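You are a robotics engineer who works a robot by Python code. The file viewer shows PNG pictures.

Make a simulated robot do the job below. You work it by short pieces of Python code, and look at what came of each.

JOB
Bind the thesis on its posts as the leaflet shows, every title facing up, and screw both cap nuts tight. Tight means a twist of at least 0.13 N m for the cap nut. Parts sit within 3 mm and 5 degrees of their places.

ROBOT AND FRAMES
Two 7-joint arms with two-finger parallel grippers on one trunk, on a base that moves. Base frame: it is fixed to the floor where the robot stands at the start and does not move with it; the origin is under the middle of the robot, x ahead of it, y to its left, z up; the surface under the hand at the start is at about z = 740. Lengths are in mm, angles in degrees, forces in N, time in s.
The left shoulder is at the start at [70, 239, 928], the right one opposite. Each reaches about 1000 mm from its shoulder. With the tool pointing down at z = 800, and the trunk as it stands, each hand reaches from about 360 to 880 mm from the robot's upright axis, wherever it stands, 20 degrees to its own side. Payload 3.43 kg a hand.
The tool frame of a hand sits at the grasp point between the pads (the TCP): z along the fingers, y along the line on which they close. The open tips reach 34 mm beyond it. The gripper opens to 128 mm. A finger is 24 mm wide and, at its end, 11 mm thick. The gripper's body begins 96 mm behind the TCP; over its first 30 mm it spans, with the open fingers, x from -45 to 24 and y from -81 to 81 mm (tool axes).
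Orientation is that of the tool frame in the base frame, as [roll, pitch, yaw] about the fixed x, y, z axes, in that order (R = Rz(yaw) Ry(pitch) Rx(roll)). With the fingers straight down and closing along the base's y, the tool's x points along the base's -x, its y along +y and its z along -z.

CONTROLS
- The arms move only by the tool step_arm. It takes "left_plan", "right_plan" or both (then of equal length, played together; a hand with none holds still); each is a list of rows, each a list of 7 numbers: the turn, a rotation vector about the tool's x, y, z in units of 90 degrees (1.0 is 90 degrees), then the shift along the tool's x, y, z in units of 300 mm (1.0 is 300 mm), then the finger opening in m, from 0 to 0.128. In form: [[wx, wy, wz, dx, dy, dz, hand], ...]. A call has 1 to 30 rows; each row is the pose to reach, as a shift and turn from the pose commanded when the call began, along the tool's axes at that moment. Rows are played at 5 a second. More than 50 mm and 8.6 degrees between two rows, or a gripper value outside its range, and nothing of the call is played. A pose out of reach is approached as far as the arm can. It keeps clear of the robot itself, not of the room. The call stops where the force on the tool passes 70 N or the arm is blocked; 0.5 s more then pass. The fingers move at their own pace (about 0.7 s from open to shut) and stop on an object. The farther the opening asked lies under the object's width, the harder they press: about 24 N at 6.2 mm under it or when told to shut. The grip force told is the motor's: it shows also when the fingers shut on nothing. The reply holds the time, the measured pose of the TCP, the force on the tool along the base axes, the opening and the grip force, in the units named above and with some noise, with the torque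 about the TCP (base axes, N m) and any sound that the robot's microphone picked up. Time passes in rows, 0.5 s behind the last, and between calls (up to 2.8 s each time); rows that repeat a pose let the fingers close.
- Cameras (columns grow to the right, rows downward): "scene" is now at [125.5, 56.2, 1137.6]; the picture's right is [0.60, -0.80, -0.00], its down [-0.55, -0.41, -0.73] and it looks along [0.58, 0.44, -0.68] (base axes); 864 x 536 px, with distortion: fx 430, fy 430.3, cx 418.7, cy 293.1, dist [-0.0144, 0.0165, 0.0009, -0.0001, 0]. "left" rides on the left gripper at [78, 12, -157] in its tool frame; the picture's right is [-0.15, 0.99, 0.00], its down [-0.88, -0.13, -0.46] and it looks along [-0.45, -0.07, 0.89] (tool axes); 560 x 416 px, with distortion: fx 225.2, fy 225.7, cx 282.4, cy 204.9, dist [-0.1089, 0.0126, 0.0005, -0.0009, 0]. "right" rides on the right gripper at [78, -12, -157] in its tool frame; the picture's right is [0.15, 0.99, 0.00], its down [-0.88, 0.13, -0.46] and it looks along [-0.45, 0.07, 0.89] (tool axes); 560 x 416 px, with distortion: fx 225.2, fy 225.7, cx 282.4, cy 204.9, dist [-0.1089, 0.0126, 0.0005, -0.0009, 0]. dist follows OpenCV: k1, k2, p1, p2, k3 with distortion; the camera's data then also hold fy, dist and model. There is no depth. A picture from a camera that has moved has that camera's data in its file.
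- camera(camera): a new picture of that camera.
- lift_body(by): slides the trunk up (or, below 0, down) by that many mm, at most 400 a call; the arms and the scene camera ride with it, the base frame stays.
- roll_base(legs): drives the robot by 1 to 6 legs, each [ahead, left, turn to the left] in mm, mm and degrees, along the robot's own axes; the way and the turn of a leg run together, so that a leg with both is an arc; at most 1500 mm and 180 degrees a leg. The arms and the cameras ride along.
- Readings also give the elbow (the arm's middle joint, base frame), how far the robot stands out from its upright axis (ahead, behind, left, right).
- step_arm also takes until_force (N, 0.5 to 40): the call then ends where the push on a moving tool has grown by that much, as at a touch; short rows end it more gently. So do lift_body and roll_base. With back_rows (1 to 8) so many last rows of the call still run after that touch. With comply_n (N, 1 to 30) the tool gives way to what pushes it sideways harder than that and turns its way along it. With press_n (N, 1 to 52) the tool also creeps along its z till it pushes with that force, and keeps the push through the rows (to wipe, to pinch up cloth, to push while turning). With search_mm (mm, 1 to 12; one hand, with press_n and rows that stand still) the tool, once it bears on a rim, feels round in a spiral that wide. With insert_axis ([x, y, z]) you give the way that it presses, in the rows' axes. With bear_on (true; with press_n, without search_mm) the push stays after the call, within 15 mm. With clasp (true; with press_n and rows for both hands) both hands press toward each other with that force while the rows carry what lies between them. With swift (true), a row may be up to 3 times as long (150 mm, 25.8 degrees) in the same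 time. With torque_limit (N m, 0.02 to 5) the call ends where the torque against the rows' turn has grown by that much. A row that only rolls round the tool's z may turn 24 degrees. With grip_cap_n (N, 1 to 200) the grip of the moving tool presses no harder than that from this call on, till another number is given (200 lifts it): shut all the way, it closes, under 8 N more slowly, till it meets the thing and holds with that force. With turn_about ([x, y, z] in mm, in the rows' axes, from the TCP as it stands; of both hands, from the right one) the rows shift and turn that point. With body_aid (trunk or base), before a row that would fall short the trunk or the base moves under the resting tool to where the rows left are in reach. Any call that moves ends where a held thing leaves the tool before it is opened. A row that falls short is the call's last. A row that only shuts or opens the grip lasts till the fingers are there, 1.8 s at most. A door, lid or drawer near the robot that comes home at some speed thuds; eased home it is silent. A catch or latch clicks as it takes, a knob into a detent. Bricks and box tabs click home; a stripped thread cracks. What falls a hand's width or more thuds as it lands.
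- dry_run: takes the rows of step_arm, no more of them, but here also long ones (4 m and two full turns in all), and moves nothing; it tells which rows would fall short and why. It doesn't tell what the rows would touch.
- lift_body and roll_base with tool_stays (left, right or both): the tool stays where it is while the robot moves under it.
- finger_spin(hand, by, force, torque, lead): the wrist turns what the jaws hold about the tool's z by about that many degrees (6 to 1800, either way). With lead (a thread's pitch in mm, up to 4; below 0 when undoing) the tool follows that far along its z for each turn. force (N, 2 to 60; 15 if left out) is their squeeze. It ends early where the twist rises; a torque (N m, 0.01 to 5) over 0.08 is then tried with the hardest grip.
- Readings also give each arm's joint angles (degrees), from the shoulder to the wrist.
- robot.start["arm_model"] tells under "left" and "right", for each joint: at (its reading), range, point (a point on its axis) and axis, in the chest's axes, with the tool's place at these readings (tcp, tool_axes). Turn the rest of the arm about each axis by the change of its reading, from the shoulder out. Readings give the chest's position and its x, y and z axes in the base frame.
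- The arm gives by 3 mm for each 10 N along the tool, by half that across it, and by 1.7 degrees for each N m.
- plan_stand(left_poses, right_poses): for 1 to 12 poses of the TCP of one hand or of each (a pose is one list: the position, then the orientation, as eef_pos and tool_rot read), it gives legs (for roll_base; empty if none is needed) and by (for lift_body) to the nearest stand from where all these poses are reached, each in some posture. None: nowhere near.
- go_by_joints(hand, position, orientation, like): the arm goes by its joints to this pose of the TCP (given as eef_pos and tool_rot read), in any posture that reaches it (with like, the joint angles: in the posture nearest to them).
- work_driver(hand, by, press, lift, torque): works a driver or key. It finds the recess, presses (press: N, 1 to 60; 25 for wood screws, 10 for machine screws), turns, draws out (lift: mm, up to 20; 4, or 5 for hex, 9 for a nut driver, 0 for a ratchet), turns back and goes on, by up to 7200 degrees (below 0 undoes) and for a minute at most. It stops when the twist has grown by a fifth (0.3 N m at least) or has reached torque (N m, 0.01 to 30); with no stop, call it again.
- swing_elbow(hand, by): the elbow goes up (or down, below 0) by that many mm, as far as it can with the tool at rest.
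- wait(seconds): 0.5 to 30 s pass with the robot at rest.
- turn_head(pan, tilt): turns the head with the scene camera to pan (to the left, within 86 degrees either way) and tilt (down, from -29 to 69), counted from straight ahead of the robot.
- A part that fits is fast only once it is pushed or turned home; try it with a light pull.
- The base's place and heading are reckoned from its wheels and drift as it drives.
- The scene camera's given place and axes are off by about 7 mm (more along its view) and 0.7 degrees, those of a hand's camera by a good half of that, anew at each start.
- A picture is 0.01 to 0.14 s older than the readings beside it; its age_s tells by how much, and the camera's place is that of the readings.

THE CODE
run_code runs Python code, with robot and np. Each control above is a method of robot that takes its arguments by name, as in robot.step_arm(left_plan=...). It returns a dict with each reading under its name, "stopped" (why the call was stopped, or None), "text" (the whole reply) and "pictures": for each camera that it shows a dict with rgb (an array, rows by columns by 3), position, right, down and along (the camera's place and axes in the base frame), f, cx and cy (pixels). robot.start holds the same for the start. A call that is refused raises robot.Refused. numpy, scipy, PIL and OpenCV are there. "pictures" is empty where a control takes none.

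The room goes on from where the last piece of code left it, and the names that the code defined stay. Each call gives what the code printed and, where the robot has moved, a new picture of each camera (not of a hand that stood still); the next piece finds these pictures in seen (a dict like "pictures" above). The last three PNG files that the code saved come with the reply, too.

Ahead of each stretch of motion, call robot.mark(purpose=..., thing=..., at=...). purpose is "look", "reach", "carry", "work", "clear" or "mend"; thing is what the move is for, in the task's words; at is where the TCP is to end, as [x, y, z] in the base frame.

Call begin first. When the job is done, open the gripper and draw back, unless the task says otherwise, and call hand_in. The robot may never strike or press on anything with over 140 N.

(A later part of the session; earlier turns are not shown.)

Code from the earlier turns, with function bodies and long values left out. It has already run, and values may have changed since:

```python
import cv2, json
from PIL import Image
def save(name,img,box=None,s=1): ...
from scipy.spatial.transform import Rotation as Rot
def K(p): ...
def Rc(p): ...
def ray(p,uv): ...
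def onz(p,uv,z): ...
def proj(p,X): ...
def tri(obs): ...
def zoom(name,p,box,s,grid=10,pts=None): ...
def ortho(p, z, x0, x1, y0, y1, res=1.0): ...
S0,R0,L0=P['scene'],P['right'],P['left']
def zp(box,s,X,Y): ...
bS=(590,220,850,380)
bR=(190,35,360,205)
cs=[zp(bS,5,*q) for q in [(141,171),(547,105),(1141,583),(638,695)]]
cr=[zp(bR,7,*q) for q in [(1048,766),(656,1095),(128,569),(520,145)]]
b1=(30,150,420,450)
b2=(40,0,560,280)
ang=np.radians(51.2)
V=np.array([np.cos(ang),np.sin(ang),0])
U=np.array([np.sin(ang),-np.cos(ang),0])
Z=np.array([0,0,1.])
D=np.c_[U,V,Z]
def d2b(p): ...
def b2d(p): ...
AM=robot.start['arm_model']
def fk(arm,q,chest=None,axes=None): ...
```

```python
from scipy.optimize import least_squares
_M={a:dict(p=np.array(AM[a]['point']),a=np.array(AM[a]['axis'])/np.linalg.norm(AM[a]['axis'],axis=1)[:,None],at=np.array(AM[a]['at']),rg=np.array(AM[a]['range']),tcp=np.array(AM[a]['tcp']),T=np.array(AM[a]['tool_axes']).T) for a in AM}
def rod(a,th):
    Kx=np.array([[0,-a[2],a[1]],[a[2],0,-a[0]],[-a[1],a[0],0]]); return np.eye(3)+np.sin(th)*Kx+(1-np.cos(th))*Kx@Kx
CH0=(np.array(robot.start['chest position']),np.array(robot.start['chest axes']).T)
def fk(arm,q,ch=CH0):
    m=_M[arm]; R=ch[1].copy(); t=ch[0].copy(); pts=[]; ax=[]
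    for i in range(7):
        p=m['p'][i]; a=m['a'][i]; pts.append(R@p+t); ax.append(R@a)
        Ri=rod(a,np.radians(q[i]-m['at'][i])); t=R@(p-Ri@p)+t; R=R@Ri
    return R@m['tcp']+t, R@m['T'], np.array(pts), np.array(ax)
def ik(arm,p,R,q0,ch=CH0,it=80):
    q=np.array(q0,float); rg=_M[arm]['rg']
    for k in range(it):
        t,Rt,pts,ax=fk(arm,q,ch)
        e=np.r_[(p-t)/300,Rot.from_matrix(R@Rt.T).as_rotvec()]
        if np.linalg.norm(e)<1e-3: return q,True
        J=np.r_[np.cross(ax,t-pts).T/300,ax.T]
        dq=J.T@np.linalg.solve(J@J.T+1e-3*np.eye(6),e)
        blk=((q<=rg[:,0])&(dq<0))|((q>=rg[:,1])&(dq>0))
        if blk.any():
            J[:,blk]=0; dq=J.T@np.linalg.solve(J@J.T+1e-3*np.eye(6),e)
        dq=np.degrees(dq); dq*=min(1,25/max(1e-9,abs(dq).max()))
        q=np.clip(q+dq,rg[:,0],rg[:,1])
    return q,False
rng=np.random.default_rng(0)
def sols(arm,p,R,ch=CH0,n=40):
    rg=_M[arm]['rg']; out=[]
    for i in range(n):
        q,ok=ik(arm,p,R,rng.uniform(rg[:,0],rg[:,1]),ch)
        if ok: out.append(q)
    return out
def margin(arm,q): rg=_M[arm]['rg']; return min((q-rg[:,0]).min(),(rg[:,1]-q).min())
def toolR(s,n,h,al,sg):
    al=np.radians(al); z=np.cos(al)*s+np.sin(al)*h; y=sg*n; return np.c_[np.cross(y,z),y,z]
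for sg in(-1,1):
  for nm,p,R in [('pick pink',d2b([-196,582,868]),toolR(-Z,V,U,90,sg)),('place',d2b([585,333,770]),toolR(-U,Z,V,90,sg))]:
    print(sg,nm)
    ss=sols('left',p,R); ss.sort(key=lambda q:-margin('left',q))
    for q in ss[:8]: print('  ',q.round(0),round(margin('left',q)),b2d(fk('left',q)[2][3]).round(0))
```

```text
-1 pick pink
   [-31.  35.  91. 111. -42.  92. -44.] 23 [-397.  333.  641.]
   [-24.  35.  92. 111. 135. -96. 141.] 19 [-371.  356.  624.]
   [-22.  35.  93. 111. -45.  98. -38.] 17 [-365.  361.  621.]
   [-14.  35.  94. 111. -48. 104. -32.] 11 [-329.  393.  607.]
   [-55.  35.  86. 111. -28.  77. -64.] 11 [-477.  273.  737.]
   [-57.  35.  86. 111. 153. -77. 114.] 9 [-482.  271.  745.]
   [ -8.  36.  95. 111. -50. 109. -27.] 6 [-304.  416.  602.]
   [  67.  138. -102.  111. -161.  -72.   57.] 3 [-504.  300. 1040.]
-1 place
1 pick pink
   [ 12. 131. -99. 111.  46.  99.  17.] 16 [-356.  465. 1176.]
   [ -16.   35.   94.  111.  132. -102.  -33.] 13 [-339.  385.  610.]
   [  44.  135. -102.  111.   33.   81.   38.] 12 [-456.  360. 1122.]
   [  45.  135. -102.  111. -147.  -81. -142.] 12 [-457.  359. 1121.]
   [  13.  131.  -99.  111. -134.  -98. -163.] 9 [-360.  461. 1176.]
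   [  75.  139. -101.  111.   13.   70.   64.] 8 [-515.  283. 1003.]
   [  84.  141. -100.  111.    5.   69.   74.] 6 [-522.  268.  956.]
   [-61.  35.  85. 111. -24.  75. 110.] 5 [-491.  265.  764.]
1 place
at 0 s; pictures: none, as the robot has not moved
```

```python
for a in('left','right'):
    o=fk(a,np.zeros(7),(np.zeros(3),np.eye(3))); print(a,o[0],o[1],o[2],o[3],sep='\n')
def rpy(R): return Rot.from_matrix(R).as_euler('xyz',degrees=True)
def pose6(p,R): return [float(x) for x in np.r_[p,rpy(R)]]
import warnings; warnings.filterwarnings('ignore')
for sg in(-1,1):
  for al in (90,75):
    ps=[pose6(d2b([-196,v,868]),toolR(-Z,V,U,al,sg)) for v in(416,638)]+[pose6(d2b([585,333,z]),toolR(-U,Z,V,al,sg)) for z in(765,810)]
    print(sg,al,robot.plan_stand(left_poses=ps)['text'])
# gripper body outline from the hand picture, in tool axes
def toolcam(p,r,arm):
    R=Rot.from_euler('xyz',r[arm+'_tool_rot'],degrees=True).as_matrix(); t=np.array(r[arm+'_eef_pos'])
    q=dict(p); q['position']=R.T@(p['position']-t)
    for k in('right','down','along'): q[k]=R.T@p[k]
    return q
TL=toolcam(L0,robot.start,'left')
print(onz(TL,[zp((0,0),2.6,*q) for q in[(310,730),(1195,637),(1232,622)]],-96))
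print(onz(TL,[zp((0,0),2.6,*q) for q in[(555,481),(577,540),(932,428),(931,490),(952,427),(538,483)]],34))
```

```text
left
[  70.42  239.55 -999.9 ]
[[-1.  0.  0.]
 [ 0.  1.  0.]
 [-0.  0. -1.]]
[[  66.5   161.1     1.  ]
 [  66.51  237.3     1.15]
 [  67.    237.67 -127.34]
 [ 100.77  238.38 -427.11]
 [  68.62  238.59 -535.  ]
 [  69.56  239.11 -763.9 ]
 [  69.72  239.19 -818.9 ]]
[[ 0. -1. -0.]
 [ 1. -0.  0.]
 [-0. -0.  1.]
 [-0. -1. -0.]
 [-0. -0.  1.]
 [-0. -1. -0.]
 [-0. -0.  1.]]
right
[   70.43  -239.38 -1001.02]
[[-1.  0.  0.]
 [ 0.  1.  0.]
 [-0.  0. -1.]]
[[  66.5  -165.5     0.2 ]
 [  66.48 -241.6     0.04]
 [  66.99 -241.32 -128.51]
 [ 100.8  -240.66 -428.28]
 [  68.63 -240.41 -536.11]
 [  69.49 -239.88 -765.02]
 [  69.74 -239.8  -820.02]]
[[ 0. -1. -0.]
 [-1.  0. -0.]
 [ 0.  0. -1.]
 [-0. -1. -0.]
 [ 0.  0. -1.]
 [-0. -1. -0.]
 [ 0.  0. -1.]]
-1 90 legs: [[0.0, 0.0, -30.0]]
by: 0.0
-1 75 legs: [[0.0, 0.0, -30.0]]
by: -100.0
1 90 legs: [[0.0, 0.0, -30.0]]
by: 0.0
1 75 legs: [[0.0, 0.0, -30.0]]
by: -100.0
[[ 21.42 -62.77 -96.  ]
 [ 20.18  69.44 -96.  ]
 [ 21.81  74.85 -96.  ]]
[[  9.77 -62.47  34.  ]
 [-14.32 -60.91  34.  ]
 [ 10.01  70.06  34.  ]
 [-13.07  69.66  34.  ]
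 [  9.45  77.02  34.  ]
 [  9.97 -68.79  34.  ]]
at 0 s; pictures: scene
```

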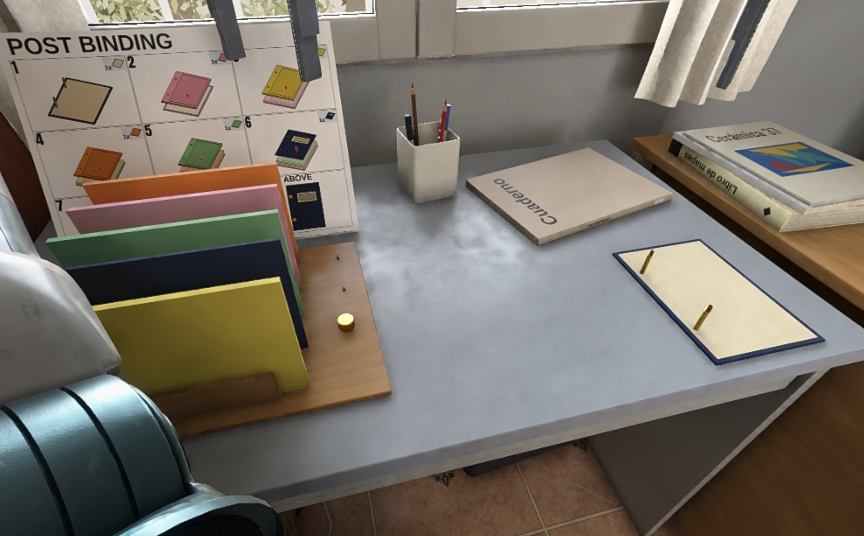

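```python
def Rof(r,arm): return Rot.from_euler('xyz',r[arm+'_tool_rot'],degrees=True).as_matrix()
def rows_from(p0,R0,poses):
    out=[]
    for p,R,g in poses:
        w=Rot.from_matrix(R0.T@R).as_rotvec()/(np.pi/2); d=R0.T@(np.array(p)-p0)/300
        out.append([float(x) for x in np.r_[w,d,g/1000]])
    return out
r0=robot.start
pL=np.array(r0['left_eef_pos']);RL=Rof(r0,'left')
for sg in(-1,1):
    r=robot.dry_run(left_plan=rows_from(pL,RL,[(d2b([-250,582,1000]),toolR(-Z,V,U,45,sg),40),(d2b([-196,582,868]),toolR(-Z,V,U,75,sg),40)]))
    print({k:v for k,v in r.items() if k!='pictures'})
def Rx(a): return rod(np.array([1.,0,0]),a)
def Ry(a): return rod(np.array([0,1.,0]),a)
def Rz(a): return rod(np.array([0,0,1.]),a)
E0=np.array([32.3,0,-428.]); F0=np.array([-32.3,0,-337.])
def aik(arm,p,R,ch,sw):
    # sw: swivel in degrees, 0 = elbow lowest, + = outward
    sgn=1 if arm=='left' else -1
    p=ch[1].T@(p-ch[0]); R=ch[1].T@R
    S=np.array([66.5,237.3 if sgn>0 else -241.6,0]); W=p-236*R[:,2]; d=np.linalg.norm(W-S)
    a=np.linalg.norm(E0); b=np.linalg.norm(F0); c=(d*d-a*a-b*b)/(2*a*b)
    if abs(c)>1: return None
    q4=np.arccos(c)+np.arctan2(32.3,428)+np.arctan2(32.3,337)
    w=E0+Ry(-q4)@F0; n=(W-S)/d
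    e1=-Z+n*n[2]; e1/=np.linalg.norm(e1); e2=sgn*np.cross(n,e1)
    e=np.cos(np.radians(sw))*e1+np.sin(np.radians(sw))*e2
    n0=w/d; e0=E0-n0*(E0@n0); e0/=np.linalg.norm(e0)
    R3=np.c_[n,e,np.cross(n,e)]@np.c_[n0,e0,np.cross(n0,e0)].T
    A=Rot.from_matrix(R3).as_euler('YXZ',degrees=True)
    Rw=(R3@Ry(-q4)).T@R@np.diag([-1.,1,-1]); B=Rot.from_matrix(Rw).as_euler('ZYZ',degrees=True)
    wr=lambda x:(x+180)%360-180
    sh=[np.array([-A[0],sgn*A[1],sgn*A[2]]),wr(np.array([-(A[0]+180),sgn*(180-A[1]),sgn*(A[2]+180)]))]
    ws=[np.array([sgn*B[0],-B[1],sgn*B[2]]),wr(np.array([sgn*(B[0]+180),B[1],sgn*(B[2]+180)]))]
    return sh,np.degrees(q4),ws,ch[0]+ch[1]@(S+R3@E0)
for sw in range(0,181,15):
    o=aik('left',pL,RL,CH0,sw); print(sw,o[0][0].round(),o[0][1].round(),round(o[1]),o[2][0].round(),o[3].round())
```

```text
{'stopped': None, 'text': 'left hand would fall short: row 1, 2 (row 1: joint 1, 6 at its end (1 is at the shoulder); short by 250.0 mm and 118.0 degrees; another posture of the arm reaches the last pose; with body_aid the robot looks for a place from which the rows are in reach)', 'left hand would fall short': 'row 1, 2 (row 1: joint 1, 6 at its end (1 is at the shoulder); short by 250.0 mm and 118.0 degrees; another posture of the arm reaches the last pose; with body_aid the robot looks for a place from which the rows are in reach)'}
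{'stopped': None, 'text': 'left hand would fall short: row 1, 2 (row 1: joint 1, 6 at its end (1 is at the shoulder); short by 245.0 mm and 48.0 degrees; another posture of the arm reaches the last pose; with body_aid the robot looks for a place from which the rows are in reach)', 'left hand would fall short': 'row 1, 2 (row 1: joint 1, 6 at its end (1 is at the shoulder); short by 245.0 mm and 48.0 degrees; another posture of the arm reaches the last pose; with body_aid the robot looks for a place from which the rows are in reach)'}
0 [84. 37.  3.] [ -96.  143. -177.] 91 [  -2. -176.  -38.] [414. 496. 923.]
15 [85. 46. -9.] [-95. 134. 171.] 91 [  76. -167.   30.] [372. 544. 930.]
30 [ 89.  55. -23.] [-91. 125. 157.] 91 [  90. -156.   35.] [326. 583. 950.]
45 [ 99.  63. -44.] [-81. 117. 136.] 91 [  98. -144.   33.] [278. 610. 982.]
60 [119.  68. -73.] [-61. 112. 107.] 91 [ 104. -132.   30.] [ 232.  625. 1024.]
75 [ 144.   68. -108.] [-36. 112.  72.] 91 [ 111. -121.   26.] [ 191.  624. 1073.]
90 [ 163.   63. -137.] [-17. 117.  43.] 91 [ 118. -110.   20.] [ 157.  610. 1125.]
105 [ 173.   55. -157.] [ -7. 125.  23.] 91 [ 126. -100.   14.] [ 134.  582. 1178.]
120 [ 176.   46. -172.] [ -4. 134.   8.] 91 [134. -91.   6.] [ 122.  542. 1227.]
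135 [177.  36. 176.] [ -3. 144.  -4.] 91 [144. -84.  -3.] [ 122.  494. 1268.]
150 [175.  27. 165.] [ -5. 153. -15.] 91 [155. -78. -13.] [ 135.  440. 1301.]
165 [172.  18. 155.] [ -8. 162. -25.] 91 [167. -74. -24.] [ 160.  385. 1321.]
180 [167.  10. 144.] [-13. 170. -36.] 91 [180. -72. -37.] [ 194.  331. 1328.]
at 0 s; pictures: scene
```

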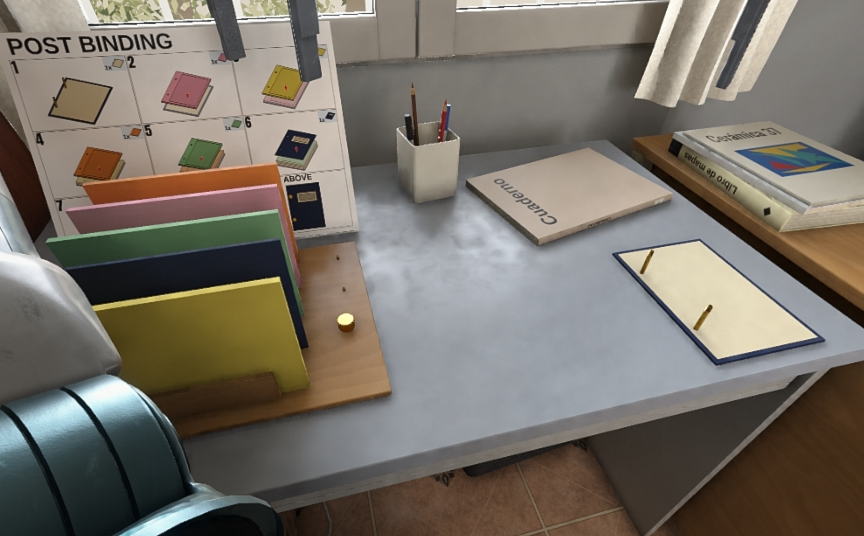

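```python
import time, itertools
def chest(u0,v0,psi,dz):
    hd=np.radians(psi-38.8)
    return (d2b([u0,v0,928+dz]),Rz(hd))
def best(arm,p,R,ch,sws=range(0,121,10),wb=None,ret=False):
    rg=_M[arm]['rg']; bm=-99; bq=None
    for sw in sws:
        o=aik(arm,p,R,ch,sw)
        if o is None: break
        e=b2d(o[3])
        if e[2]<860 and e[1]>230 and e[0]>-470: continue
        for k,w in enumerate(o[2]):
            if wb is not None and k!=wb: continue
            q=np.r_[o[0][0],o[1],w]; m=min((q-rg[:,0]).min(),(rg[:,1]-q).min(),o[1]-18)
            if m>bm: bm,bq=m,(sw,q.round(),e.round())
    return (round(bm),bq) if ret else bm
t=time.time();res=[]
for al in (90,70):
 for u0,v0,psi,dz in itertools.product((0,100,200),(0,-100),(39,20,0),(0,150,300)):
    ch=chest(u0,v0,psi,dz)
    for sg in(-1,1):
      for wb in (0,1):
        m=best('left',d2b([585,333,770]),toolR(-U,Z,V,al,sg),ch,wb=wb)
        if m<0: continue
        ms=[m]+[best('left',d2b([-196,v,z]),toolR(-Z,V,U,al,sg),ch,wb=wb) for v,z in((416,868),(638,868),(416,1040))]
        res.append((round(min(ms)),al,u0,v0,psi,dz,sg,wb,np.round(ms)))
res.sort(key=lambda x:-x[0])
for x in res[:30]: print(x)
print(time.time()-t)
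```

```text
(13, 90, 0, -100, 20, 150, -1, 1, array([14., 13., 14., 15.]))
(13, 90, 0, -100, 20, 150, 1, 0, array([14., 13., 14., 15.]))
(9, 90, 0, -100, 20, 300, -1, 0, array([ 9., 14., 11., 14.]))
(9, 90, 0, -100, 20, 300, -1, 1, array([ 9., 14., 13., 14.]))
(9, 90, 0, -100, 20, 300, 1, 0, array([ 9., 14., 11., 14.]))
(9, 90, 0, -100, 20, 300, 1, 1, array([ 9., 14., 13., 14.]))
(9, 90, 100, -100, 39, 150, -1, 1, array([ 9., 15., 15., 17.]))
(9, 90, 100, -100, 39, 150, 1, 0, array([ 9., 15., 12., 13.]))
(6, 90, 0, 0, 20, 150, -1, 1, array([ 6., 11.,  6., 16.]))
(6, 90, 0, 0, 20, 150, 1, 0, array([ 6., 11.,  6.,  6.]))
(4, 90, 100, -100, 39, 150, -1, 0, array([ 4., 15., 12., 13.]))
(4, 90, 100, -100, 39, 150, 1, 1, array([ 4., 15., 15., 17.]))
(4, 90, 100, -100, 39, 300, -1, 1, array([ 8., 14.,  4., 14.]))
(4, 90, 100, -100, 39, 300, 1, 1, array([ 8., 14.,  4., 14.]))
(4, 70, 0, -100, 0, 300, -1, 0, array([4., 9., 6., 4.]))
(4, 70, 0, -100, 0, 300, -1, 1, array([4., 9., 6., 4.]))
(4, 70, 0, -100, 0, 300, 1, 0, array([4., 9., 6., 4.]))
(4, 70, 0, -100, 0, 300, 1, 1, array([4., 9., 6., 4.]))
(3, 90, 100, 0, 20, 300, -1, 1, array([9., 3., 3., 3.]))
(3, 90, 100, -100, 39, 300, -1, 0, array([ 8., 14.,  3., 14.]))
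(3, 90, 100, -100, 39, 300, 1, 0, array([ 8., 14.,  3., 14.]))
(3, 70, 100, -100, 20, 300, -1, 0, array([3., 9., 7., 4.]))
(3, 70, 100, -100, 20, 300, -1, 1, array([3., 9., 7., 4.]))
(3, 70, 100, -100, 20, 300, 1, 0, array([3., 9., 7., 4.]))
(3, 70, 100, -100, 20, 300, 1, 1, array([3., 9., 7., 4.]))
(2, 90, 0, 0, 0, 150, -1, 0, array([10.,  2.,  6.,  3.]))
(2, 90, 0, 0, 0, 150, -1, 1, array([11.,  2.,  6.,  7.]))
(2, 90, 0, 0, 0, 150, 1, 0, array([11.,  2.,  6.,  3.]))
(2, 90, 0, 0, 0, 150, 1, 1, array([10.,  2.,  6.,  7.]))
(2, 90, 0, 0, 0, 300, -1, 0, array([2., 5., 4., 2.]))
5.973095417022705
at 0 s; pictures: none, as the robot has not moved
```

```python
t=time.time();res=[]
for al in (85,95):
 for u0,v0,psi,dz in itertools.product((0,50,100,150),(-100,-150,-200),(39,30,20),(100,175,250)):
    ch=chest(u0,v0,psi,dz)
    for sg,wb in((-1,1),):
        m=best('left',d2b([575,333,770]),toolR(-U,Z,V,al,sg),ch,wb=wb)
        if m<8: continue
        ms=[m]+[best('left',d2b([-200,v,z]),toolR(-Z,V,U,al,sg),ch,wb=wb) for v,z in((416,858),(638,858),(416,1030))]
        res.append((round(min(ms)),al,u0,v0,psi,dz,sg,wb,np.round(ms)))
res.sort(key=lambda x:-x[0])
for x in res[:16]: print(x)
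_,al,u0,v0,psi,dz,*_=res[0]; ch=chest(u0,v0,psi,dz)
for nm,p,R in [('place',d2b([575,333,770]),toolR(-U,Z,V,al,-1))]+[('pick %d %d'%(v,z),d2b([-200,v,z]),toolR(-Z,V,U,al,-1)) for v,z in((416,858),(638,858),(416,1030))]:
    print(nm)
    for sw in range(0,121,15):
        o=aik('left',p,R,ch,sw); print(' ',sw,o[0][0].round(),round(o[1]),o[2][0].round(),o[2][1].round(),b2d(o[3]).round())
```

```text
(17, 95, 0, -200, 30, 100, -1, 1, array([17., 22., 17., 24.]))
(15, 95, 0, -150, 30, 175, -1, 1, array([15., 19., 18., 23.]))
(14, 85, 0, -200, 30, 175, -1, 1, array([14., 18., 17., 21.]))
(14, 95, 0, -150, 30, 100, -1, 1, array([14., 21., 15., 25.]))
(14, 95, 50, -150, 30, 100, -1, 1, array([16., 15., 14., 19.]))
(13, 85, 0, -200, 30, 100, -1, 1, array([13., 19., 17., 19.]))
(13, 95, 0, -100, 20, 175, -1, 1, array([16., 14., 13., 18.]))
(13, 95, 0, -150, 30, 250, -1, 1, array([15., 17., 13., 20.]))
(13, 95, 0, -200, 39, 100, -1, 1, array([13., 27., 23., 29.]))
(13, 95, 0, -200, 39, 175, -1, 1, array([13., 24., 17., 29.]))
(13, 95, 50, -100, 30, 175, -1, 1, array([13., 13., 14., 17.]))
(13, 95, 50, -150, 39, 100, -1, 1, array([13., 21., 19., 23.]))
(13, 95, 50, -150, 39, 175, -1, 1, array([13., 20., 16., 23.]))
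(12, 85, 0, -150, 20, 175, -1, 1, array([15., 13., 12., 15.]))
(12, 85, 0, -150, 20, 250, -1, 1, array([14., 14., 12., 14.]))
(12, 95, 50, -200, 39, 100, -1, 1, array([17., 21., 12., 23.]))
place
  0 [ 35. -15. -20.] 69 [-87. -80. 164.] [ 93.  80. -16.] [223.  66. 708.]
  15 [ 38.  -8. -32.] 69 [-75. -89. 165.] [105.  89. -15.] [221. 114. 713.]
  30 [ 43.  -2. -45.] 69 [-64. -98. 168.] [116.  98. -12.] [224. 159. 731.]
  45 [ 49.   3. -58.] 69 [ -51. -106.  174.] [129. 106.  -6.] [232. 199. 758.]
  60 [ 55.   6. -71.] 69 [ -37. -112. -179.] [143. 112.   1.] [243. 230. 793.]
  75 [ 63.   7. -85.] 69 [ -21. -117. -170.] [159. 117.  10.] [259. 250. 835.]
  90 [ 70.   7. -99.] 69 [  -5. -119. -160.] [175. 119.  20.] [277. 258. 879.]
  105 [  78.    5. -113.] 69 [  12. -118. -149.] [-168.  118.   31.] [296. 253. 923.]
  120 [  84.    1. -126.] 69 [  28. -115. -139.] [-152.  115.   41.] [315. 236. 965.]
pick 416 858
  0 [ -8.  28. 107.] 96 [ 124. -122.  137.] [-56. 122. -43.] [-228.  207.  670.]
  15 [-19.  26. 100.] 96 [ 129. -112.  129.] [-51. 112. -51.] [-277.  162.  678.]
  30 [-30.  25.  94.] 96 [ 135. -103.  120.] [-45. 103. -60.] [-327.  125.  703.]
  45 [-40.  25.  87.] 96 [142. -94. 111.] [-38.  94. -69.] [-375.   97.  741.]
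  60 [-51.  26.  80.] 96 [151. -88. 101.] [-29.  88. -79.] [-416.   81.  791.]
  75 [-62.  28.  74.] 96 [160. -83.  90.] [-20.  83. -90.] [-449.   78.  849.]
  90 [-73.  31.  68.] 96 [171. -80.  78.] [  -9.   80. -102.] [-471.   88.  912.]
  105 [-83.  35.  62.] 96 [-178.  -79.   65.] [   2.   79. -115.] [-481.  110.  974.]
  120 [-94.  40.  57.] 96 [-167.  -80.   53.] [  13.   80. -127.] [-477.  143. 1033.]
pick 638 858
  0 [-3. 55. 93.] 45 [ 102. -120.  105.] [-78. 120. -75.] [-256.  352.  809.]
  15 [-12.  55.  87.] 45 [ 115. -114.  103.] [-65. 114. -77.] [-282.  337.  813.]
  30 [-21.  56.  80.] 45 [ 127. -109.   99.] [-53. 109. -81.] [-308.  325.  824.]
  45 [-29.  57.  73.] 45 [ 139. -104.   95.] [-41. 104. -85.] [-330.  316.  842.]
  60 [-38.  59.  67.] 45 [ 152. -100.   89.] [-28. 100. -91.] [-349.  312.  865.]
  75 [-47.  61.  60.] 45 [164. -98.  83.] [-16.  98. -97.] [-363.  312.  891.]
  90 [-57.  64.  54.] 45 [177. -97.  77.] [  -3.   97. -103.] [-370.  316.  920.]
  105 [-66.  67.  49.] 45 [-170.  -97.   70.] [  10.   97. -110.] [-371.  325.  949.]
  120 [-76.  70.  44.] 45 [-158.  -99.   64.] [  22.   99. -116.] [-365.  337.  976.]
pick 416 1030
  0 [-14.  42. 110.] 103 [ 132. -108.  156.] [-48. 108. -24.] [-287.  267.  744.]
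  15 [-27.  39. 108.] 103 [138. -99. 147.] [-42.  99. -33.] [-338.  218.  753.]
  30 [-39.  36. 105.] 103 [144. -91. 137.] [-36.  91. -43.] [-385.  172.  780.]
  45 [-52.  34. 101.] 103 [153. -84. 126.] [-27.  84. -54.] [-426.  133.  824.]
  60 [-64.  32.  97.] 103 [162. -79. 114.] [-18.  79. -66.] [-459.  104.  880.]
  75 [-76.  31.  92.] 103 [173. -76. 101.] [ -7.  76. -79.] [-480.   86.  946.]
  90 [-88.  31.  88.] 103 [-176.  -76.   88.] [  4.  76. -92.] [-488.   82. 1016.]
  105 [-100.   32.   83.] 103 [-166.  -78.   75.] [  14.   78. -105.] [-483.   90. 1087.]
  120 [-113.   34.   79.] 103 [-156.  -82.   62.] [  24.   82. -118.] [-465.  111. 1153.]
at 0 s; pictures: none, as the robot has not moved
```

```python
def orthod(p,z,u0,u1,v0,v1,res=1.0):
    us=np.arange(u0,u1,res); vs=np.arange(v1,v0,-res)
    Vv,Uu=np.meshgrid(vs,us,indexing='ij')
    pts=d2b(np.c_[Uu.ravel(),Vv.ravel(),np.full(Uu.size,z)])
    c=(pts-np.array(p['position']))@Rc(p)
    uv=proj(p,pts); uv[(c[:,2]<=1)|(np.hypot(c[:,0],c[:,1])>2.4*c[:,2])]=-10
    m=uv.reshape(Uu.shape+(2,)).astype(np.float32)
    return cv2.remap(p['rgb'],m[...,0],m[...,1],cv2.INTER_CUBIC)
Image.fromarray(np.vstack([orthod(p,0,-1000,1600,-1000,500,3) for p in(R0,L0)])).save('a.png')
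def HO(uh,vh,zh,yaw):
    h=np.cos(np.radians(yaw))*U+np.sin(np.radians(yaw))*V; n=np.cross(Z,h)
    pl=d2b([uh,vh,zh]); Rl=np.c_[-h,np.cross(-Z,-h),-Z]
    pr=pl-107*h-35*Z; Rr=toolR(-Z,n,h,90,-1)
    return pl,Rl,pr,Rr
Rpick=np.c_[-U,np.cross(-Z,-U),-Z]
t=time.time();res=[]
sws=range(10,71,15)
for u0,v0,psi,dz in itertools.product((100,150,200,250),(-30,-70,-120),(39,50,60),(100,175,250)):
    ch=chest(u0,v0,psi,dz)
    ms=[best('left',d2b([-91,v,z]),Rpick,ch,sws,wb=0) for v,z in((416,896),(638,896),(416,1060),(638,1060))]
    if min(ms)<0: continue
    ms+=[best('right',d2b([585,v,z]),toolR(-U,Z,V,90,-1),ch,sws) for v,z in((333,765),(285,800))]
    for yaw in (90,70):
        pl,Rl,pr,Rr=HO(370,470,970,yaw)
        m2=ms+[best('left',pl,Rl,ch,sws,wb=0),best('right',pr,Rr,ch,sws),best('right',pr-50*Rr[:,2],Rr,ch,sws)]
        res.append((round(min(m2)),u0,v0,psi,dz,yaw,np.round(m2)))
res.sort(key=lambda x:-x[0])
for x in res[:20]: print(x)
print(time.time()-t)
```

```text
(2, 100, -120, 60, 250, 90, array([ 7., 12.,  3.,  2., 46., 36.,  8., 15.,  8.]))
(2, 100, -120, 60, 250, 70, array([ 7., 12.,  3.,  2., 46., 36.,  8., 19., 14.]))
(2, 150, -70, 60, 250, 90, array([ 2., 11.,  4.,  2., 37., 27.,  6.,  8.,  2.]))
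(2, 150, -70, 60, 250, 70, array([ 2., 11.,  4.,  2., 37., 27.,  6., 15., 11.]))
(2, 150, -120, 60, 250, 90, array([ 7., 12.,  3.,  2., 42., 31.,  7., 15.,  8.]))
(2, 150, -120, 60, 250, 70, array([ 7., 12.,  3.,  2., 42., 31.,  7., 22., 17.]))
(2, 200, -120, 60, 250, 90, array([ 7., 13.,  2.,  3., 38., 28.,  6., 16.,  9.]))
(2, 200, -120, 60, 250, 70, array([ 7., 13.,  2.,  3., 38., 28.,  6., 24., 21.]))
(1, 100, -70, 60, 250, 90, array([ 1., 11.,  4.,  2., 41., 31.,  7.,  8.,  2.]))
(1, 100, -70, 60, 250, 70, array([ 1., 11.,  4.,  2., 41., 31.,  7., 12.,  8.]))
(0, 100, -120, 50, 250, 90, array([ 5., 11.,  0.,  2., 52., 41.,  7., 21., 14.]))
(0, 100, -120, 50, 250, 70, array([ 5., 11.,  0.,  2., 52., 41.,  7., 25., 19.]))
0.7106142044067383
at 0 s; pictures: a.png
```

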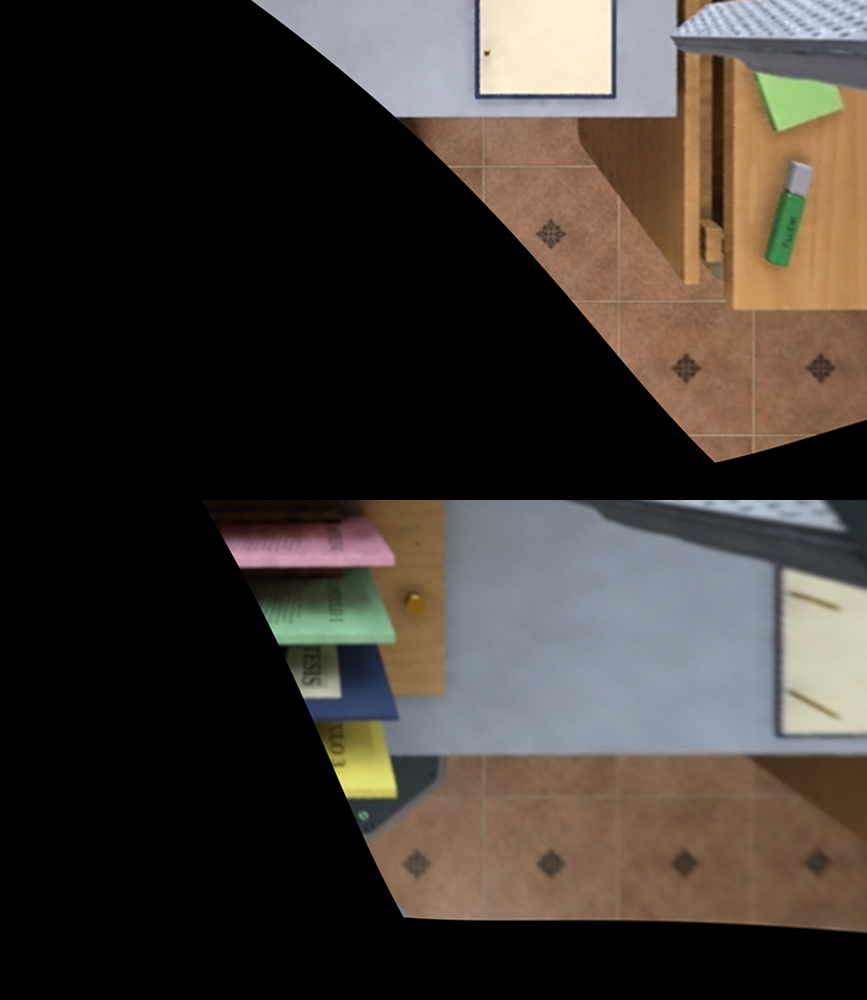

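```python
def HO(uh,vh,zh,yaw,aL):
    h=np.cos(np.radians(yaw))*U+np.sin(np.radians(yaw))*V; n=np.cross(Z,h)
    pl=d2b([uh,vh,zh]); Rl=toolR(-Z,n,h,aL,1)
    pr=pl-107*h-35*Z; Rr=toolR(-Z,n,h,90,-1)
    return pl,Rl,pr,Rr
print(b2d(toolR(-Z,V,U,0,1).T), b2d(toolR(-Z,V,U,90,-1).T))
t=time.time();res=[]
sws=range(10,71,15)
for aL in(0,20):
 Rpick=toolR(-Z,V,U,aL,1); res=[]
 for u0,v0,psi,dz in itertools.product((0,50,100,150,200,250),(0,-60,-120),(39,50,60),(200,300,400)):
    ch=chest(u0,v0,psi,dz)
    ms=[best('left',d2b([-91,v,z]),Rpick,ch,sws,wb=0) for v,z in((416,896),(638,896),(416,1060),(638,1060))]
    if min(ms)<0: continue
    ms+=[best('right',d2b([585,v,z]),toolR(-U,Z,V,90,-1),ch,sws) for v,z in((333,765),(285,800))]
    for yaw in (90,70):
        pl,Rl,pr,Rr=HO(370,470,970,yaw,aL)
        m2=ms+[best('left',pl,Rl,ch,sws,wb=0),best('right',pr,Rr,ch,sws),best('right',pr-50*Rr[:,2],Rr,ch,sws)]
        res.append((round(min(m2)),aL,u0,v0,psi,dz,yaw,np.round(m2)))
 res.sort(key=lambda x:-x[0])
 for x in res[:10]: print(x)
 for x in [x for x in res if x[5]==300][:10]: print(x)
print(time.time()-t)
```

```text
[[-1. -0.  0.]
 [ 0.  1.  0.]
 [ 0.  0. -1.]] [[ 0. -0.  1.]
 [-0. -1.  0.]
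 [ 1.  0. -0.]]
(7, 0, 250, -120, 50, 400, 90, array([17., 24.,  7., 12., 44., 51., 14., 31., 36.]))
(7, 0, 250, -120, 50, 400, 70, array([17., 24.,  7., 12., 44., 51., 14., 17., 20.]))
(7, 0, 250, -120, 60, 400, 90, array([17., 25.,  7., 12., 51., 53., 15., 37., 32.]))
(7, 0, 250, -120, 60, 400, 70, array([17., 25.,  7., 12., 51., 53., 15., 22., 24.]))
(6, 0, 0, -120, 60, 400, 90, array([16., 24.,  6., 11., 34., 50., 22., 38., 32.]))
(6, 0, 0, -120, 60, 400, 70, array([16., 24.,  6., 11., 34., 50., 22., 37., 32.]))
(6, 0, 50, -120, 60, 400, 90, array([16., 24.,  6., 11., 43., 58., 20., 36., 30.]))
(6, 0, 50, -120, 60, 400, 70, array([16., 24.,  6., 11., 43., 58., 20., 38., 32.]))
(6, 0, 100, -120, 60, 400, 90, array([16., 24.,  6., 11., 49., 60., 19., 35., 29.]))
(6, 0, 100, -120, 60, 400, 70, array([16., 24.,  6., 11., 49., 60., 19., 39., 34.]))
(4, 0, 0, -120, 50, 300, 90, array([ 7., 15.,  4.,  5., 52., 62., 13., 30., 24.]))
(4, 0, 0, -120, 50, 300, 70, array([ 7., 15.,  4.,  5., 52., 62., 13., 29., 23.]))
(4, 0, 0, -120, 60, 300, 90, array([ 9., 16.,  4.,  5., 59., 55., 15., 24., 18.]))
(4, 0, 0, -120, 60, 300, 70, array([ 9., 16.,  4.,  5., 59., 55., 15., 23., 17.]))
(4, 0, 50, -120, 50, 300, 90, array([ 6., 15.,  4.,  5., 56., 55., 11., 28., 21.]))
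(4, 0, 50, -120, 50, 300, 70, array([ 6., 15.,  4.,  5., 56., 55., 11., 29., 23.]))
(4, 0, 50, -120, 60, 300, 90, array([ 9., 16.,  4.,  5., 60., 49., 13., 22., 16.]))
(4, 0, 50, -120, 60, 300, 70, array([ 9., 16.,  4.,  5., 60., 49., 13., 24., 18.]))
(4, 0, 100, -120, 50, 300, 90, array([ 7., 15.,  4.,  5., 56., 49., 10., 27., 20.]))
(4, 0, 100, -120, 50, 300, 70, array([ 7., 15.,  4.,  5., 56., 49., 10., 30., 24.]))
(17, 20, 200, -120, 60, 400, 70, array([27., 33., 18., 23., 53., 55., 17., 28., 29.]))
(16, 20, 250, -120, 60, 400, 70, array([28., 32., 16., 21., 51., 53., 17., 22., 24.]))
(14, 20, 150, -120, 60, 400, 70, array([23., 34., 14., 24., 54., 58., 18., 34., 35.]))
(12, 20, 100, -120, 60, 300, 70, array([14., 29., 12., 20., 55., 44., 12., 25., 20.]))
(12, 20, 150, -120, 60, 400, 90, array([23., 34., 14., 24., 54., 58., 12., 35., 29.]))
(11, 20, 100, -120, 60, 400, 90, array([21., 36., 11., 25., 49., 60., 14., 35., 29.]))
(11, 20, 100, -120, 60, 400, 70, array([21., 36., 11., 25., 49., 60., 20., 39., 34.]))
(11, 20, 150, -120, 50, 400, 70, array([22., 33., 11., 23., 47., 54., 16., 28., 30.]))
(11, 20, 150, -120, 60, 300, 70, array([17., 28., 14., 18., 50., 39., 11., 27., 22.]))
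(11, 20, 200, -120, 60, 400, 90, array([27., 33., 18., 23., 53., 55., 11., 36., 30.]))
(12, 20, 100, -120, 60, 300, 70, array([14., 29., 12., 20., 55., 44., 12., 25., 20.]))
(11, 20, 150, -120, 60, 300, 70, array([17., 28., 14., 18., 50., 39., 11., 27., 22.]))
(10, 20, 50, -120, 60, 300, 70, array([12., 30., 10., 21., 60., 49., 14., 24., 18.]))
(9, 20, 0, -120, 60, 300, 90, array([11., 32.,  9., 22., 59., 55., 11., 24., 18.]))
(9, 20, 0, -120, 60, 300, 70, array([11., 32.,  9., 22., 59., 55., 16., 23., 17.]))
(8, 20, 50, -120, 60, 300, 90, array([12., 30., 10., 21., 60., 49.,  8., 22., 16.]))
(8, 20, 100, -120, 50, 300, 70, array([11., 28.,  8., 19., 56., 49.,  9., 30., 24.]))
(8, 20, 200, -120, 60, 300, 70, array([20., 26.,  8., 17., 47., 36., 10., 27., 26.]))
(6, 20, 50, -120, 50, 300, 70, array([ 9., 29.,  6., 20., 56., 55., 11., 29., 23.]))
(6, 20, 100, -120, 39, 300, 70, array([ 9., 25.,  6.,  6., 45., 53.,  7., 24., 27.]))
3.8836405277252197
at 0 s; pictures: none, as the robot has not moved
```

```python
bA=(0,0,400,260)
for n,a,b in [('grid 2',(438,196),(1360,216)),('grid 5',(497,437),(1148,156)),('grid 6',(851,408),(958,402)),('G',(578,143),(1295,362))]:
    X,e=tri([(S0,zp(bA,3.5,*a)),(L0,zp((0,0),2.6,*b))]); print(n,b2d(X),e)
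zoom('a.png',L0,(215,0,340,135),8)
zoom('b.png',L0,(300,0,420,120),8)
```

```text
grid 2 [-165.54  836.3   979.79] [4.1, 4.1]
grid 5 [-166.44  794.14  903.42] [2.6, 2.6]
grid 6 [-32.87 790.66 902.13] [3.8, 3.8]
G [-111.93  843.05  992.58] [3.8, 3.8]
at 0 s; pictures: a.png, b.png
```

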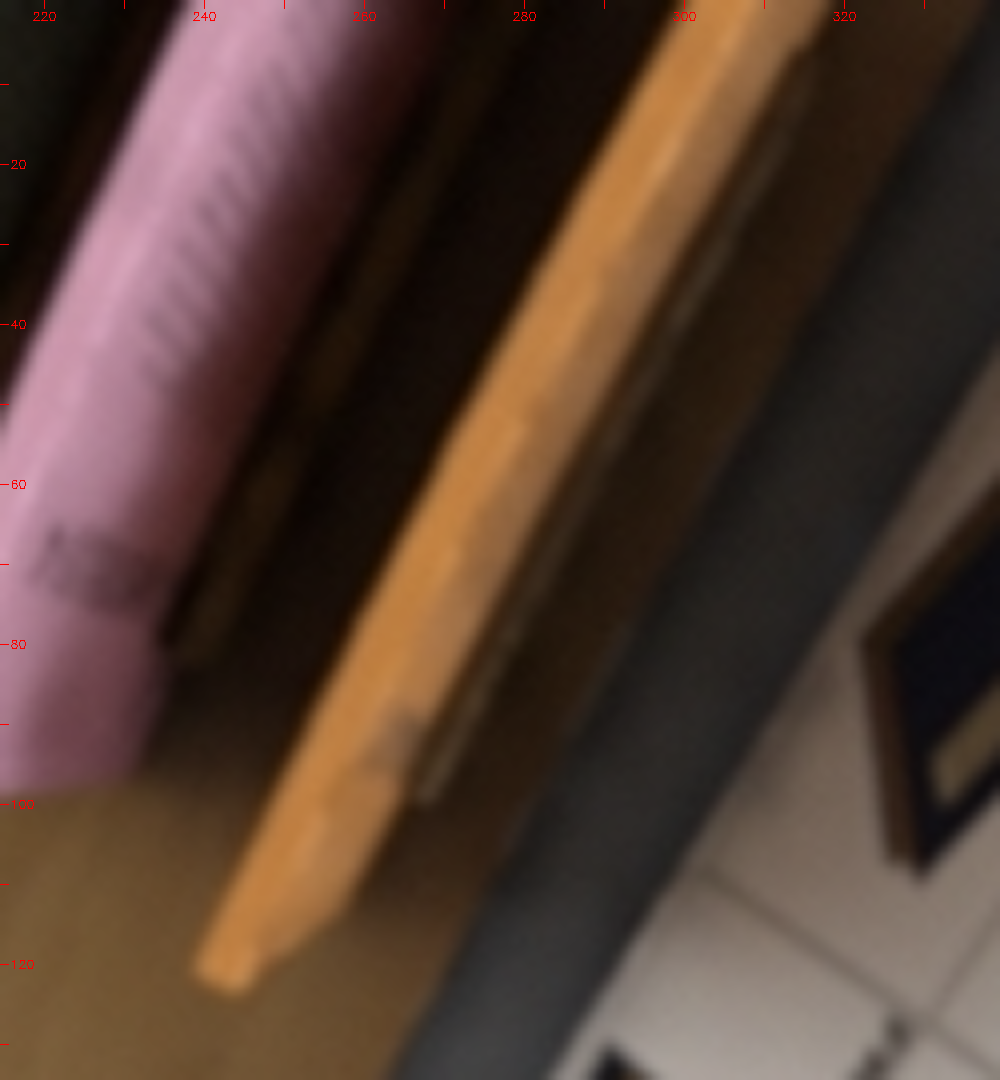

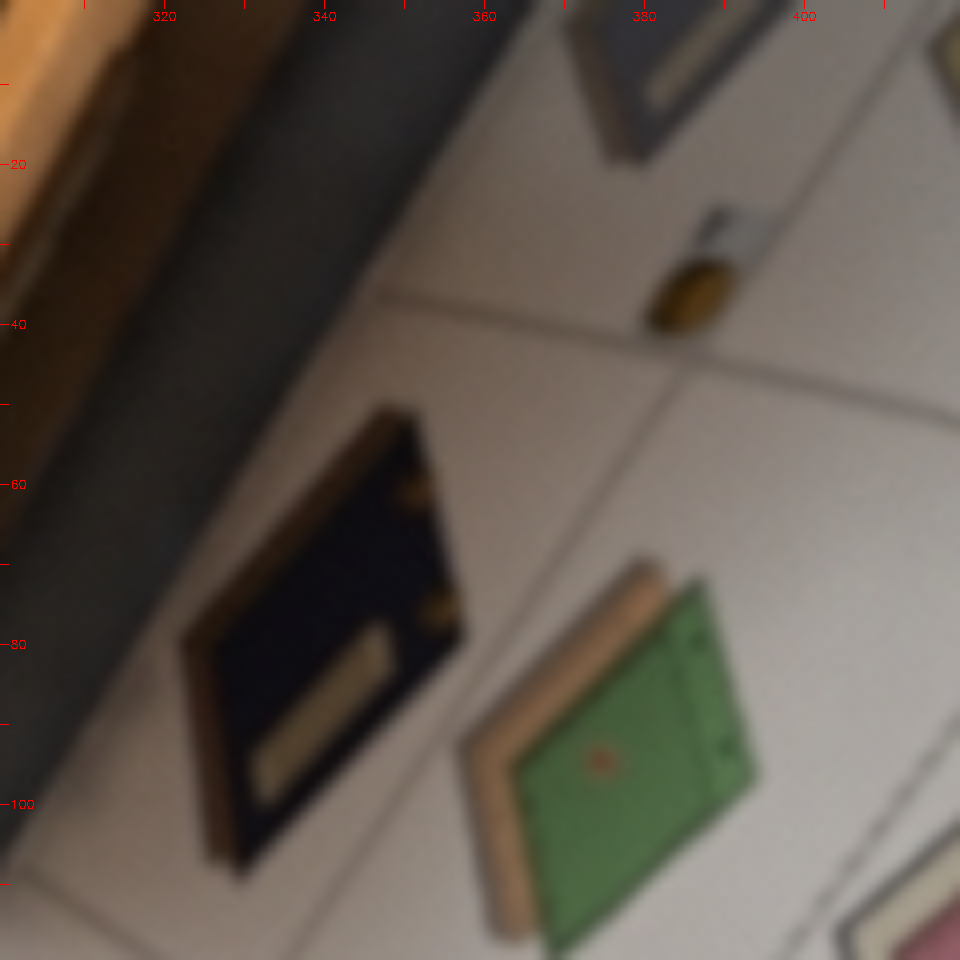

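```python
ST={}
def upd(r,show=True):
    ST.update({k:v for k,v in r.items() if k not in('pictures',)})
    if show: print(r['text'])
    return r
upd(robot.start,False)
robot.mark(purpose='reach',thing='pink chapter',at=[float(x) for x in d2b([-34,560,1020])])
r=upd(robot.roll_base(legs=[[31,-200,19]]))
if not r['stopped']:
    r=upd(robot.lift_body(by=350,tool_stays='both'))
    r=upd(robot.turn_head(pan=33,tilt=56),False)
```

```text
clock: 2.2
left_eef_pos: [319.4, 467.4, 1020.6]
left_tool_rot: [-179.8, 0.0, -160.5]
left_force: [0.1, 0.6, -0.5]
left_moment: [0.0, 0.0, 0.0]
left_opening: 128.0
left_finger_force: 0.1
left_joint angles: [155.5, 65.8, -125.1, 91.5, 115.2, -115.5, 23.5]
left_elbow: [16.5, 457.6, 1104.3]
right_eef_pos: [727.4, 70.2, 1021.9]
right_tool_rot: [-179.9, -0.2, -160.5]
right_force: [-0.4, 1.0, 0.3]
right_moment: [0.02, 0.01, -0.01]
right_opening: 128.0
right_finger_force: 0.1
right_joint angles: [116.1, -10.4, -81.1, 21.3, -83.6, 115.1, -144.9]
right_elbow: [526.2, -163.3, 1116.7]
trunk travel left (down, up): [-408.0, 532.0]
robot x, y, heading: [62.9, -188.9, 19.4]
stands out: [770.0, 299.0, 699.0, 307.0]
chest position: [65.9, -183.3, 927.2]
chest axes: [[0.9428, 0.3333, -0.0038], [-0.3333, 0.9428, -0.0025], [0.0027, 0.0036, 1.0]]
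head pan, tilt: [36.9, 42.8]
clock: 8.1
left_eef_pos: [319.1, 466.0, 1018.7]
left_tool_rot: [-179.8, 0.0, -160.5]
left_force: [-0.1, 0.2, 0.1]
left_moment: [0.0, 0.0, -0.01]
left_opening: 128.0
left_finger_force: 0.2
left_joint angles: [131.5, 81.7, -139.5, 113.4, 91.7, -80.1, 29.1]
left_elbow: [-17.6, 486.7, 1315.9]
right_eef_pos: [727.4, 68.9, 1020.8]
right_tool_rot: [-179.9, -0.1, -160.6]
right_force: [-0.2, -0.1, 1.3]
right_moment: [0.01, -0.01, 0.01]
right_opening: 128.0
right_finger_force: 0.0
right_joint angles: [87.5, 5.8, -88.3, 63.7, -93.0, 90.1, -122.1]
right_elbow: [619.1, -258.1, 1256.3]
trunk travel left (down, up): [-758.0, 182.0]
robot x, y, heading: [62.9, -188.9, 19.4]
stands out: [764.0, 299.0, 739.0, 321.0]
chest position: [68.2, -181.2, 1278.0]
chest axes: [[0.9428, 0.3333, -0.0039], [-0.3333, 0.9428, -0.0021], [0.0029, 0.0033, 1.0]]
head pan, tilt: [36.9, 42.8]
at 9 s; pictures: scene, right, left
```

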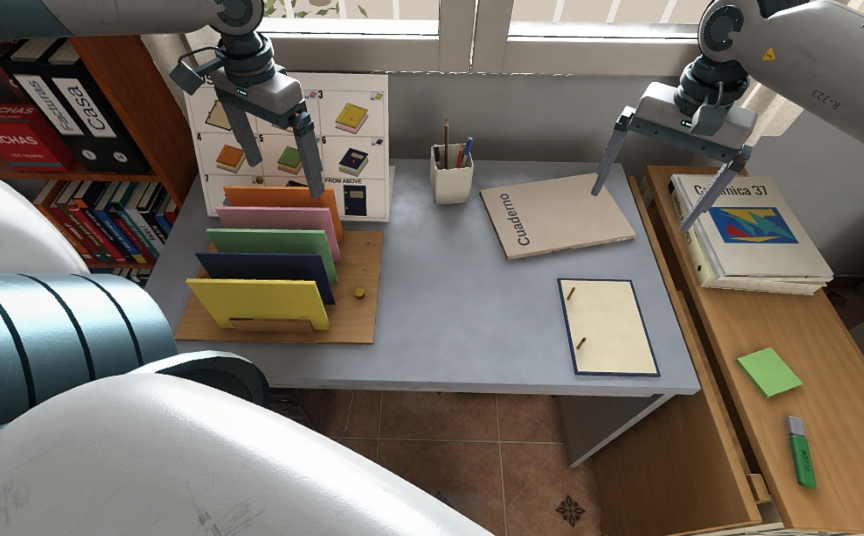

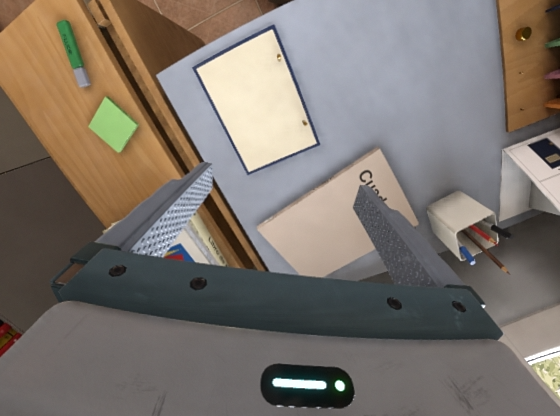

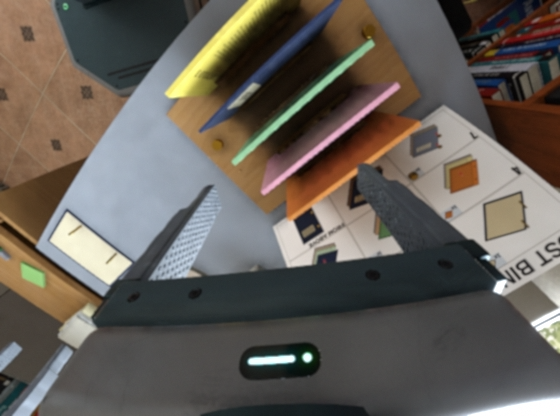

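```python
S1,R1,L1=seen['scene'],seen['right'],seen['left']; ST1=dict(ST)
print({k:v for k,v in S1.items() if k!='rgb'})
zoom('a.png',S1,(165,170,395,355),6)
zoom('b.png',L1,(155,0,435,230),5)
zoom('c.png',S1,(545,268,675,388),9)
```

```text
{'position': array([ 161.1, -104.2, 1469.3]), 'right': array([ 0.79, -0.61, -0.  ]), 'down': array([-0.51, -0.66, -0.56]), 'along': array([ 0.34,  0.44, -0.83]), 'f': 430.0, 'cx': 418.7, 'cy': 293.1, 'fy': 430.3, 'dist': array([-0.01,  0.02,  0.  , -0.  ,  0.  ]), 'model': 'radial', 'age_s': 0.033}
at 9 s; pictures: a.png, b.png, c.png
```

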